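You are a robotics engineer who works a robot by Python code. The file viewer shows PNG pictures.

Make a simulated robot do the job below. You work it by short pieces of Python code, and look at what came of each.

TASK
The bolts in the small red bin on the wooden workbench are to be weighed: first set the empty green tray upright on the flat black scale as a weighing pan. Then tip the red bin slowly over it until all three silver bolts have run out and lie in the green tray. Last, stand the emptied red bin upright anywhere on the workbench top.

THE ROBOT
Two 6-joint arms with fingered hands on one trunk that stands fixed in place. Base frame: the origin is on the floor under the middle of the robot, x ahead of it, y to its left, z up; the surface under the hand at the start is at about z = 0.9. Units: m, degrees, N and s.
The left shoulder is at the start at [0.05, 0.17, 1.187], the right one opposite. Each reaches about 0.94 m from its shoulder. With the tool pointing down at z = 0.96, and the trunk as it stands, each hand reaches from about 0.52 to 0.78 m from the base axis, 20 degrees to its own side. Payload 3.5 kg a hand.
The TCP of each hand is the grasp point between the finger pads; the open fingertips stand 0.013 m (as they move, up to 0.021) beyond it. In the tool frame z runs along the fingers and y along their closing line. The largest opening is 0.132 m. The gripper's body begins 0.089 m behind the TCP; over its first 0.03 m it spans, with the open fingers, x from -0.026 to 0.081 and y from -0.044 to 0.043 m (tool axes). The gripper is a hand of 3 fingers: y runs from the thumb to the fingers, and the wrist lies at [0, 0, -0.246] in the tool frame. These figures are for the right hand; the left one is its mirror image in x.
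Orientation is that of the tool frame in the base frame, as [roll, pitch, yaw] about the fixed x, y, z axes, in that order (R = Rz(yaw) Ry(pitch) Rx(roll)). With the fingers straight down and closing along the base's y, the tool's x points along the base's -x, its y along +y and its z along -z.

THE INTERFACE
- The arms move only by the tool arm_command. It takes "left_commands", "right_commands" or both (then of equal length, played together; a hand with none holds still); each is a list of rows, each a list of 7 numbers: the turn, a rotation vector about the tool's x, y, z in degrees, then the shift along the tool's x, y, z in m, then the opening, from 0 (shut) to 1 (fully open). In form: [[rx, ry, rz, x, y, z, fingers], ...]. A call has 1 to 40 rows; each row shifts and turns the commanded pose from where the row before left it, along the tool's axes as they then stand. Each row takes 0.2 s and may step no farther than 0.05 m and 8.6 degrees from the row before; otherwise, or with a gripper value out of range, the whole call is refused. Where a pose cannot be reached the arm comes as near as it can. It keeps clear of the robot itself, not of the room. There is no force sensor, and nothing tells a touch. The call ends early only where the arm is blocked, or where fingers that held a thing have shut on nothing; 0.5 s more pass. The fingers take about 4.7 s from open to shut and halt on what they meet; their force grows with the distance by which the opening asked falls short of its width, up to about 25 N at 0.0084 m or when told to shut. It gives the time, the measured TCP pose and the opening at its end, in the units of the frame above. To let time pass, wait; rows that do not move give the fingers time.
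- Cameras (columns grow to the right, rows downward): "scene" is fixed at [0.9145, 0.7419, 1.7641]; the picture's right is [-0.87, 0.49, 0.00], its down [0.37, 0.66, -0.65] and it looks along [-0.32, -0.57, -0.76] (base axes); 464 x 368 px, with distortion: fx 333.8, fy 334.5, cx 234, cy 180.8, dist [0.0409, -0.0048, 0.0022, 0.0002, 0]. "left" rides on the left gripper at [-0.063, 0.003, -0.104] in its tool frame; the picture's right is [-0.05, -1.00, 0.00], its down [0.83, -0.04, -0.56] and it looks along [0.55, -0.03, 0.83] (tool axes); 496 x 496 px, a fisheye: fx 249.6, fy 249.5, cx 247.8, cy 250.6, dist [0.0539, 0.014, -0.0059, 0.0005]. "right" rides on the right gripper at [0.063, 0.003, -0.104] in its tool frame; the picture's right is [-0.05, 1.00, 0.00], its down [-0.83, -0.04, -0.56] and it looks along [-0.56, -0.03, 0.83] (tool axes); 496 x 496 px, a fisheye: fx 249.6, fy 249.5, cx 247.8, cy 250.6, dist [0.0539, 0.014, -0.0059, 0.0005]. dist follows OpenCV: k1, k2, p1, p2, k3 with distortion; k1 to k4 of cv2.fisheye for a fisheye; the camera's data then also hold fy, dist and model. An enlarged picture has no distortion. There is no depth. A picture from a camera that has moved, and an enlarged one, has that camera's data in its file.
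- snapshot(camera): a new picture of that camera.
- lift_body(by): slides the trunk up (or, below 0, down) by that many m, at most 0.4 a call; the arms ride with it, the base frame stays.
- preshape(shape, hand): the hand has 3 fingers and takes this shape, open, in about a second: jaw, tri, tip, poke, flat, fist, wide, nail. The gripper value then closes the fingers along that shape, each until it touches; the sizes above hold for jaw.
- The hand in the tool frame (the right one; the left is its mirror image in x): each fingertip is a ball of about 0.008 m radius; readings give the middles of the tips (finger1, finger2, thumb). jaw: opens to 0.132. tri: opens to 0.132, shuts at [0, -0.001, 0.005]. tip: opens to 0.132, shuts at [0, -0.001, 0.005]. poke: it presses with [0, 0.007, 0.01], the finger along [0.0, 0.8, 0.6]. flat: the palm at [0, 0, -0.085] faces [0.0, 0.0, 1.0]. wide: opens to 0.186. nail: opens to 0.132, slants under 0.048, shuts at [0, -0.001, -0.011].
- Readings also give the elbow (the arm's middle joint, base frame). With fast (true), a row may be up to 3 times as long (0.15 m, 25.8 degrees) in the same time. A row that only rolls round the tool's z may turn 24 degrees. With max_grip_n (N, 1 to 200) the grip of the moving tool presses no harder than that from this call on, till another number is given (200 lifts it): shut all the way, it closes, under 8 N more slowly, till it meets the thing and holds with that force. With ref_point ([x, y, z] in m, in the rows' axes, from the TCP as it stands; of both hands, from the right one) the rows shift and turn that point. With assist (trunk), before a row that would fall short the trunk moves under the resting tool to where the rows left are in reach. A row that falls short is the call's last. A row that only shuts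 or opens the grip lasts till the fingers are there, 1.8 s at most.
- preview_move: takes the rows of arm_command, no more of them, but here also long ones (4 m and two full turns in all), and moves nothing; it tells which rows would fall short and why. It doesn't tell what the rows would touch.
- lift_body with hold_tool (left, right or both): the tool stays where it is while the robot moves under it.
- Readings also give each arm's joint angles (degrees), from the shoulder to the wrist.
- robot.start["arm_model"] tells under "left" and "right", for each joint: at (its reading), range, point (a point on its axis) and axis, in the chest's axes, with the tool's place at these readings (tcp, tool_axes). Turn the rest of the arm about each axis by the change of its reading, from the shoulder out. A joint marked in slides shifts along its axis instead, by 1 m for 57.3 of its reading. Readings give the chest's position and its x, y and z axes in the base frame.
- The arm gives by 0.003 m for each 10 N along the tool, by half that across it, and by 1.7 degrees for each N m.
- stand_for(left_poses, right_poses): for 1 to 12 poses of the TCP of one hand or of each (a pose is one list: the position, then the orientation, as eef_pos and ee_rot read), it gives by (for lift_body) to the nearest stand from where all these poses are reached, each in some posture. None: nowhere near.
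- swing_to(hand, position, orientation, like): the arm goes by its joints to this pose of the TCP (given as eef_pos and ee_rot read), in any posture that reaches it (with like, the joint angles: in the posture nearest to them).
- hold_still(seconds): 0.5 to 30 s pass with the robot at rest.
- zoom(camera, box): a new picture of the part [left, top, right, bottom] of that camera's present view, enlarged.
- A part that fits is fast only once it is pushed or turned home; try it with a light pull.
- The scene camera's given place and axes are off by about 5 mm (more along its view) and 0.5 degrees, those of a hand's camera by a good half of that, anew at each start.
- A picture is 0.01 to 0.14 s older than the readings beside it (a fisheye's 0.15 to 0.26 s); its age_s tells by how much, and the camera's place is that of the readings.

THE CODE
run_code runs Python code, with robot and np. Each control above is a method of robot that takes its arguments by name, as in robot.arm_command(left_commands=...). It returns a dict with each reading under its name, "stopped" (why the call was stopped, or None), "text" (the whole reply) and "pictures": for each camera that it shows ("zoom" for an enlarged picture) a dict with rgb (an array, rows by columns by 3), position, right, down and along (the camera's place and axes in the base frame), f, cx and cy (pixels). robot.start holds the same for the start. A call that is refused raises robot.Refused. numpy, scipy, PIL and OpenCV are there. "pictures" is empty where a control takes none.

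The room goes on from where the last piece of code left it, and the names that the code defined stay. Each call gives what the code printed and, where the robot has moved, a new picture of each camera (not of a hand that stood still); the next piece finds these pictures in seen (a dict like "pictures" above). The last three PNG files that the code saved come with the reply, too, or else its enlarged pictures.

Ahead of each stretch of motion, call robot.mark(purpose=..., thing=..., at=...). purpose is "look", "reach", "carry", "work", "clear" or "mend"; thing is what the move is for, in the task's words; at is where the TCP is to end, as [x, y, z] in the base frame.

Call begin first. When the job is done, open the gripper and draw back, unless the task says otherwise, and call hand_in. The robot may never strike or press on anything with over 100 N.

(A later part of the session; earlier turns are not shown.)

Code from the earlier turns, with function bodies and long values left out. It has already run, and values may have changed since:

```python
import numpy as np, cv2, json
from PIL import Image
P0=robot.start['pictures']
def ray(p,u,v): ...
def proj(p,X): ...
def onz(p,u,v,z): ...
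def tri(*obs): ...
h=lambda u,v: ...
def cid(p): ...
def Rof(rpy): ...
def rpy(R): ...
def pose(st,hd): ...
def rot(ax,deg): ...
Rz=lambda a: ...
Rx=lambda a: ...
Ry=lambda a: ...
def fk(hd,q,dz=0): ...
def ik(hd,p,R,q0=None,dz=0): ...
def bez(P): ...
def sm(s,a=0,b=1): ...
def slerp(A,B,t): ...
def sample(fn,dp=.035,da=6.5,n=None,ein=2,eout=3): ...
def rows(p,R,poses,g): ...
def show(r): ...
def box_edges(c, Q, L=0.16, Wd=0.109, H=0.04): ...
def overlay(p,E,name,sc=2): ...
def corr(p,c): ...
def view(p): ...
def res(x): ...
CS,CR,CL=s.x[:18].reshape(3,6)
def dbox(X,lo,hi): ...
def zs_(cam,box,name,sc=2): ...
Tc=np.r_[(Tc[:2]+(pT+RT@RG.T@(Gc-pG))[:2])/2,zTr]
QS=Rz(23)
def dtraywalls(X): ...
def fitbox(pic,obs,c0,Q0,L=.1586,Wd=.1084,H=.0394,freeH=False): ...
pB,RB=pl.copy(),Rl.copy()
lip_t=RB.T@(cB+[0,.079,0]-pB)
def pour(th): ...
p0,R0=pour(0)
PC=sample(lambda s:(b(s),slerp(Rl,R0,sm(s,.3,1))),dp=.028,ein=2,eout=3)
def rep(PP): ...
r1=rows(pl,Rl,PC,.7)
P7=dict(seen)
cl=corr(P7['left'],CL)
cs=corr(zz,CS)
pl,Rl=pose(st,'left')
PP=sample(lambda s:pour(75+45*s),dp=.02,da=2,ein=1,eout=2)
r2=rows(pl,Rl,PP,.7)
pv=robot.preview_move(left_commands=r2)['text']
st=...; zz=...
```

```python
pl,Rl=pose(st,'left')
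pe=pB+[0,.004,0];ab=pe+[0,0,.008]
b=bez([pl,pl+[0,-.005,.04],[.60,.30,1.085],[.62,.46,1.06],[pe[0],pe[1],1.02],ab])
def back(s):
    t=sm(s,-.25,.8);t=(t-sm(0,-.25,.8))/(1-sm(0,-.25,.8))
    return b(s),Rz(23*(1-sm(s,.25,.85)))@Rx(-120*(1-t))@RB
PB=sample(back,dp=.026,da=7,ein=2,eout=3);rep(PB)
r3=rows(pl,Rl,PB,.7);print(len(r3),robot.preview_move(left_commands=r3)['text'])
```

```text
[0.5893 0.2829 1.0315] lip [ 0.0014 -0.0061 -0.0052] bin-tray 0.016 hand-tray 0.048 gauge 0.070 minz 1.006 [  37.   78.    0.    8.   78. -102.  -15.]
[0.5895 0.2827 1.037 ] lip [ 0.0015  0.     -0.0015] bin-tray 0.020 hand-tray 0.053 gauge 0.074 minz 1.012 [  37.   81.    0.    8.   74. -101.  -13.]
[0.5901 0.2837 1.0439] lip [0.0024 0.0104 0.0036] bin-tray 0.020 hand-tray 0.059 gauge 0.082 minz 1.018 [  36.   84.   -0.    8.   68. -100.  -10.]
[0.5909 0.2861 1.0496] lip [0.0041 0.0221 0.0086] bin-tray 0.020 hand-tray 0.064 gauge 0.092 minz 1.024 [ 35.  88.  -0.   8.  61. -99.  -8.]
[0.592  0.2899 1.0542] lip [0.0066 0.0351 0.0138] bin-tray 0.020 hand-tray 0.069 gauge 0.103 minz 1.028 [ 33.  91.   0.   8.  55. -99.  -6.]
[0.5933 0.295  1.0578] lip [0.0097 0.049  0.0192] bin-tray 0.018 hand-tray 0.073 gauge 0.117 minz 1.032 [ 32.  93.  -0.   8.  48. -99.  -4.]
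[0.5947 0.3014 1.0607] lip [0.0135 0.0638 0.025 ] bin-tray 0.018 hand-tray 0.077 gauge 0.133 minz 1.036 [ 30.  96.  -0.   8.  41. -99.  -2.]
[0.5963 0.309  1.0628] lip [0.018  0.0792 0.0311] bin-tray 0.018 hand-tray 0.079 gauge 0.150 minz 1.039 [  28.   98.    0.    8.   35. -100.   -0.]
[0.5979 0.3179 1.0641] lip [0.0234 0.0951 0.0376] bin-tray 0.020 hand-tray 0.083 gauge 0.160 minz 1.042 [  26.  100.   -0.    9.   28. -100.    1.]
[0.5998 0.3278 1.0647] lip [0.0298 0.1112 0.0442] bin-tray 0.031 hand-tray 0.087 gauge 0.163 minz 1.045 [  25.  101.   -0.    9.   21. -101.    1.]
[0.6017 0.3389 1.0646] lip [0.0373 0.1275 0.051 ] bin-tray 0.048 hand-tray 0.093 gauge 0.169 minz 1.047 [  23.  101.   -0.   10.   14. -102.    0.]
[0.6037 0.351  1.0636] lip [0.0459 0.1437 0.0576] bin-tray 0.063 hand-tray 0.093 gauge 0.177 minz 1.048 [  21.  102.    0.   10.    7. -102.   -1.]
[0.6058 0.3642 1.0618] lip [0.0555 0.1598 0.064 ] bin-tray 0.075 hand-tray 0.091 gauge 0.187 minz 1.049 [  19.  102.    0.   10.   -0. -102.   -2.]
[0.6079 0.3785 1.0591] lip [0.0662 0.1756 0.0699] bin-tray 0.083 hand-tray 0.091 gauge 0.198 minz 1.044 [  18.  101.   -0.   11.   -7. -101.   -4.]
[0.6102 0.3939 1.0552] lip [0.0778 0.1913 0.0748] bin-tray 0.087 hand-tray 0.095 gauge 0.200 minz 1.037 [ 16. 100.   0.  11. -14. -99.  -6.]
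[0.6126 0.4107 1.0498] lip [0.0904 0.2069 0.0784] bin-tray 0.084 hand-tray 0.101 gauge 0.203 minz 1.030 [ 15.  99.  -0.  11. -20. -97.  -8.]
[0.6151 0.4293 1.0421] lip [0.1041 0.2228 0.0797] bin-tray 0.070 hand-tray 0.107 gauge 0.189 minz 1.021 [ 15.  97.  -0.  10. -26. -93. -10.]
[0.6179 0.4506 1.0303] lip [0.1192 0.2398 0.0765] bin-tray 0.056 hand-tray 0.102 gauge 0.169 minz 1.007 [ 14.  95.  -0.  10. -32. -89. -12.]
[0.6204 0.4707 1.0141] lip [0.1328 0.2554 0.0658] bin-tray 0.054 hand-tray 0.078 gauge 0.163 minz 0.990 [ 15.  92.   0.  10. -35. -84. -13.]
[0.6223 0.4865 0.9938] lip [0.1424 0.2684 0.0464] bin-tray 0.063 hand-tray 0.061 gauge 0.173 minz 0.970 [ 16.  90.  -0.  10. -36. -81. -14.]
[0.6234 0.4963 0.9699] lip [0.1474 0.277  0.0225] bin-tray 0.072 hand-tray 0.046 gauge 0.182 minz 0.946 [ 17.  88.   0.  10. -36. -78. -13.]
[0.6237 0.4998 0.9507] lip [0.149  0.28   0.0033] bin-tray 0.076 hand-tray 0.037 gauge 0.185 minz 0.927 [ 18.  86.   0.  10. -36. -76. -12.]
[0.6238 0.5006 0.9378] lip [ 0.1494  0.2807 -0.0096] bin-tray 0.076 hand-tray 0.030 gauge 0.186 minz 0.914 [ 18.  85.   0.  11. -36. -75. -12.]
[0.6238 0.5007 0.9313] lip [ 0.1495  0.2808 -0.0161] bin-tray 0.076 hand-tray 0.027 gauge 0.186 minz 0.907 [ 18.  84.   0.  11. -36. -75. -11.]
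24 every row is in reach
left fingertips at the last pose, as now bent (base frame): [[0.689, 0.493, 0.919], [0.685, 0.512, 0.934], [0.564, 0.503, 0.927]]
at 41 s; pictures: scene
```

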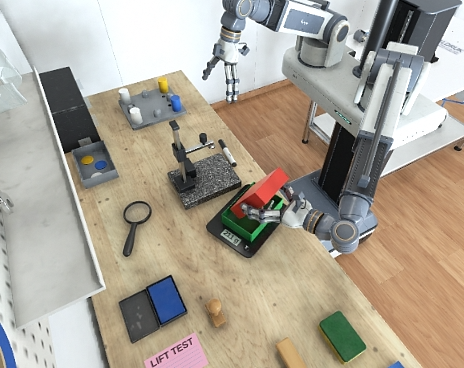

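```python
robot.mark(purpose='carry',thing='red bin',at=pe.tolist())
st=robot.arm_command(left_commands=r3);print(st['stopped'],st['left_eef_pos'],st['left_ee_rot'],st['left_gripper_width'])
if not st['stopped']:
    pl,Rl=pose(st,'left');tg=np.r_[pl[:2],pe[2]-.0005]
    PD=sample(lambda s:(pl+(tg-pl)*s,slerp(Rl,RB,s)),dp=.005,ein=0,eout=1)
    st=robot.arm_command(left_commands=rows(pl,Rl,PD,.7));show(st);print(pB,rpy(RB))
zz=zs_('scene',[210,175,340,325],'z0.png')
```

```text
None [0.6238, 0.4996, 0.933] [179.8, -36.6, 89.7] 0.1113
None
time: 47.0
left_eef_pos: [0.6232, 0.5001, 0.9226]
left_ee_rot: [-179.8, -36.9, 89.4]
left_gripper_width: 0.1113
left_shape: jaw
left_fingertips: [[-0.0119, 0.0641, 0.0063], [0.0118, 0.0615, 0.0062], [-0.0002, -0.0596, 0.0044]]
left_joint angles: [17.6, 83.8, 0.0, 10.6, -36.4, -74.4, -10.9]
left_elbow: [0.5291, 0.3226, 1.1338]
right_eef_pos: [0.5241, -0.0881, 1.1295]
right_ee_rot: [180.0, 18.2, -171.9]
right_gripper_width: 0.1319
right_shape: jaw
right_fingertips: [[0.0112, 0.0739, 0.0046], [-0.0121, 0.0741, 0.0046], [0.0009, -0.0756, 0.004]]
right_joint angles: [-9.9, 113.8, 0.0, 1.2, -0.4, -95.6, -88.4]
right_elbow: [0.3567, -0.1183, 1.3238]
left joints allow a turn about the tool's z of: [160.0, -180.0]
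trunk travel left (down, up): [-0.672, 0.038]
chest position: [0.001, 0.0005, 1.1869]
chest axes: [[1.0, 0.0, -0.0009], [0.0, 1.0, -0.0003], [0.0009, 0.0003, 1.0]]
[0.6238 0.4967 0.9233] [-179.8  -36.9   89.6]
at 47 s; pictures: scene, left, z0.png
```

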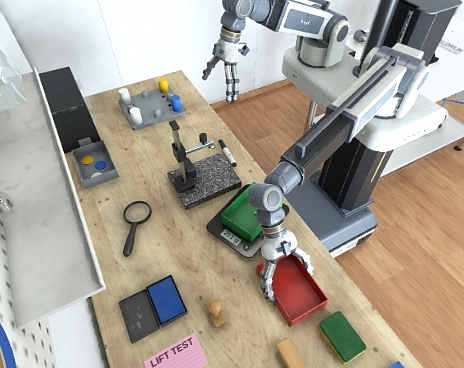

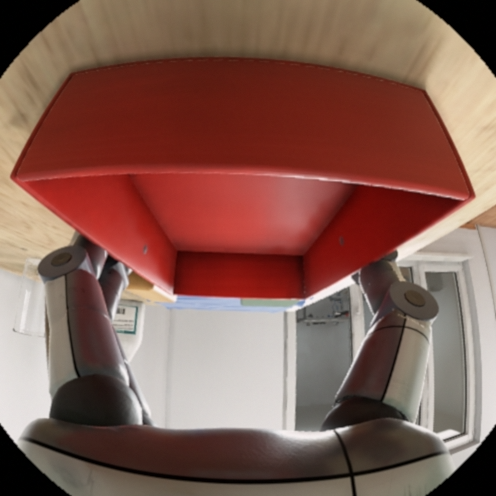

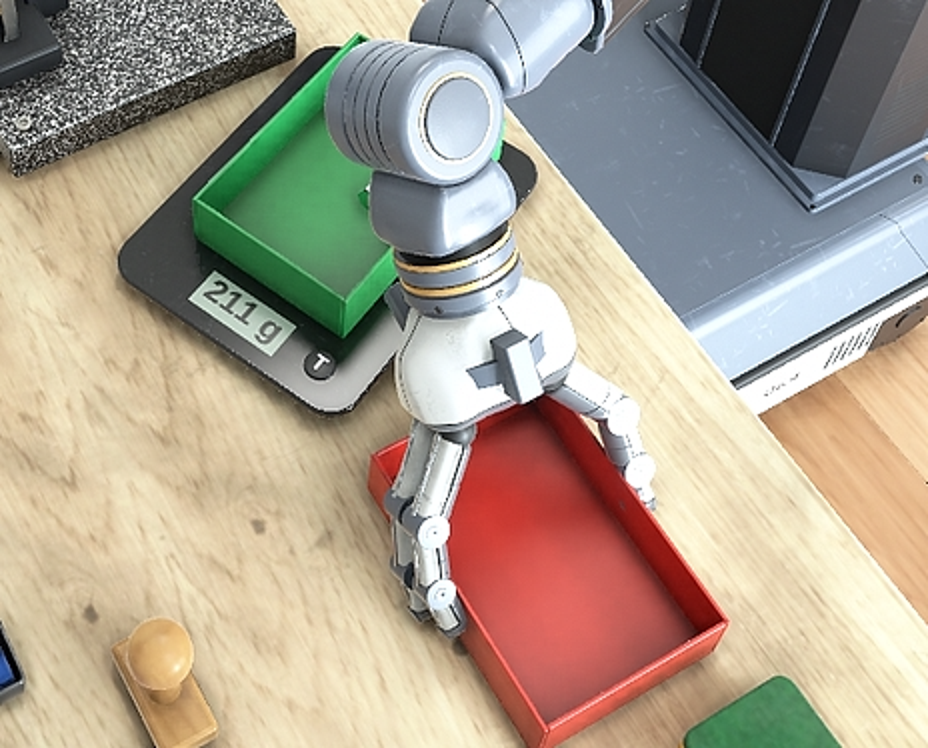

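```python
pl,Rl=pose(st,'left');up=np.array([.57,.49,1.09])
b=bez([pl,pl+[0,0,.11],up])
PU=sample(lambda s:(b(s),Rx(-20*sm(s,.15,1))@Rl),dp=.03,ein=2,eout=2)
r4=[[0,0,0,0,0,0,1]]+rows(pl,Rl,PU,1)
pv=robot.preview_move(left_commands=r4)['text'];print(pv)
if pv.startswith('every row'):
    robot.mark(purpose='clear',thing='red bin',at=up.tolist())
    st=robot.arm_command(left_commands=r4);show(st)
    zz=zs_('scene',[195,165,340,330],'z0.png')
    zz=zs_('scene',[215,175,295,250],'z1.png')
    now=robot.snapshot(camera='scene')['pictures']['scene']['rgb']
    Image.fromarray(np.hstack([P0['scene']['rgb'],now])).resize((1392,552),Image.BICUBIC).save('cmp.png')
```

```text
every row is in reach
left fingertips at the last pose, as now bent (base frame): [[0.637, 0.479, 1.079], [0.633, 0.502, 1.086], [0.512, 0.491, 1.084]]
None
time: 51.0
left_eef_pos: [0.573, 0.4898, 1.0872]
left_ee_rot: [-179.9, -17.3, 89.7]
left_gripper_width: 0.1317
left_shape: jaw
left_fingertips: [[-0.0121, 0.074, 0.0057], [0.0125, 0.0734, 0.0054], [-0.0001, -0.0755, 0.0034]]
left_joint angles: [25.3, 103.3, 0.0, 9.9, -15.7, -95.4, -28.3]
left_elbow: [0.4831, 0.3756, 1.2982]
right_eef_pos: [0.5241, -0.088, 1.1296]
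right_ee_rot: [180.0, 18.2, -171.9]
right_gripper_width: 0.1319
right_shape: jaw
right_fingertips: [[0.0112, 0.0739, 0.0046], [-0.0121, 0.0741, 0.0046], [0.0009, -0.0756, 0.004]]
right_joint angles: [-9.9, 113.8, 0.0, 1.2, -0.4, -95.6, -88.4]
right_elbow: [0.3567, -0.1183, 1.3238]
left joints allow a turn about the tool's z of: [140.0, -200.0]
trunk travel left (down, up): [-0.672, 0.038]
chest position: [0.0009, 0.0006, 1.1868]
chest axes: [[1.0, 0.0, -0.0008], [0.0, 1.0, -0.0004], [0.0008, 0.0004, 1.0]]
at 51 s; pictures: scene, left, z0.png, z1.png, cmp.png
```

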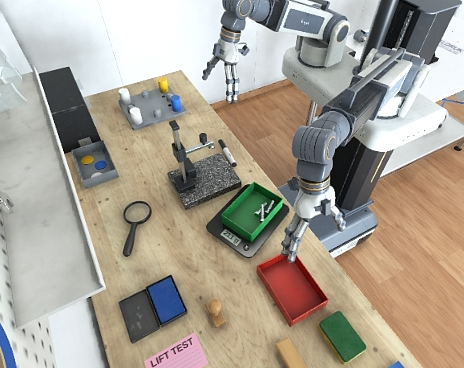

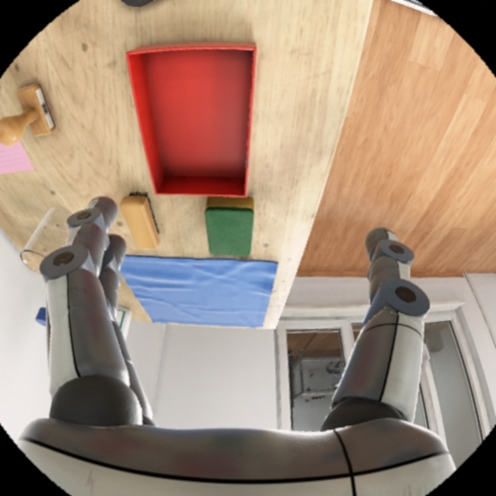

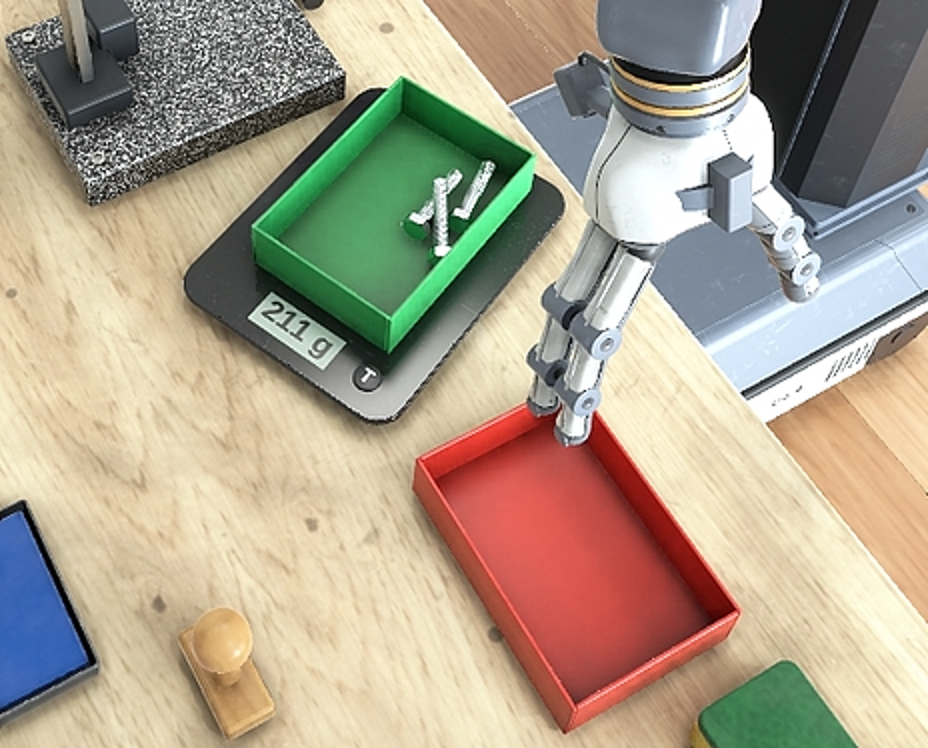

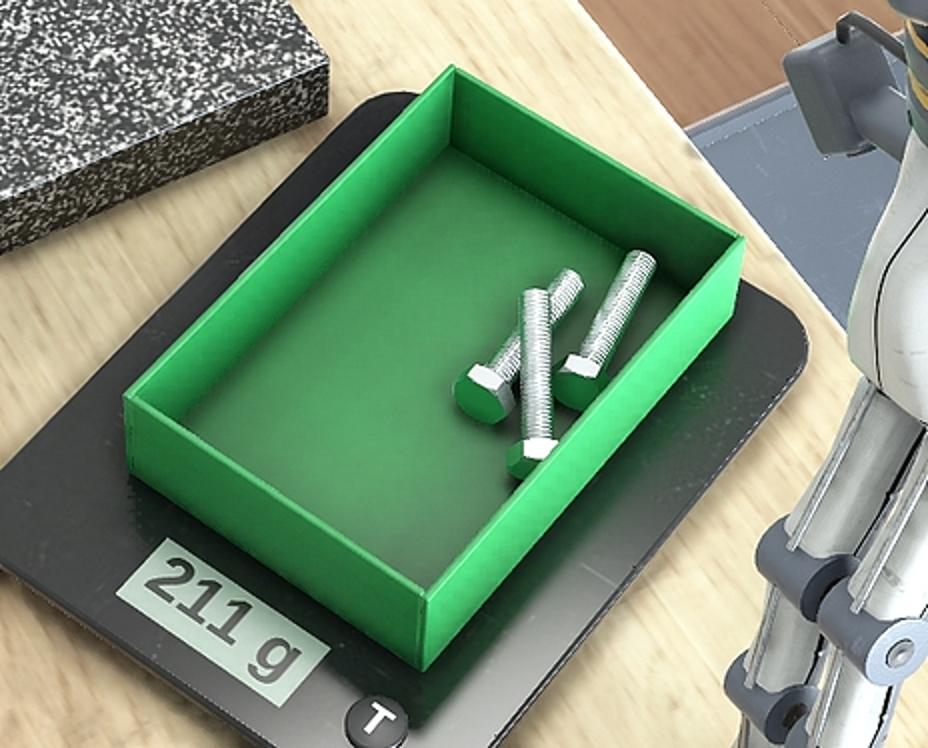

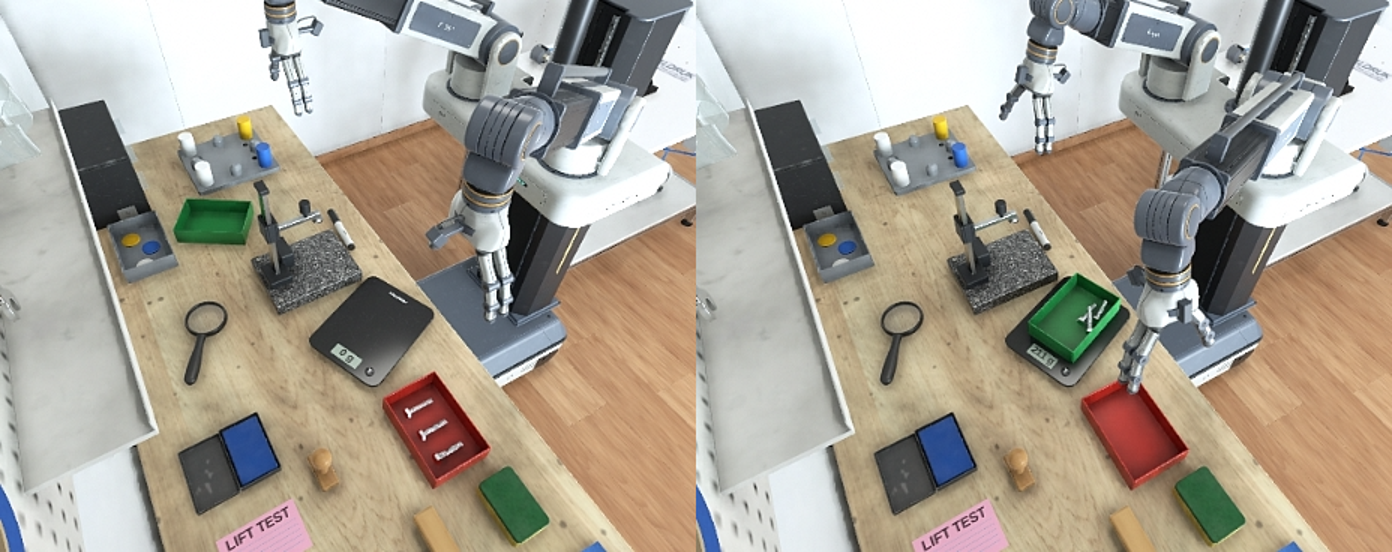

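Request:
hand_in()

```text
Handed in.
```

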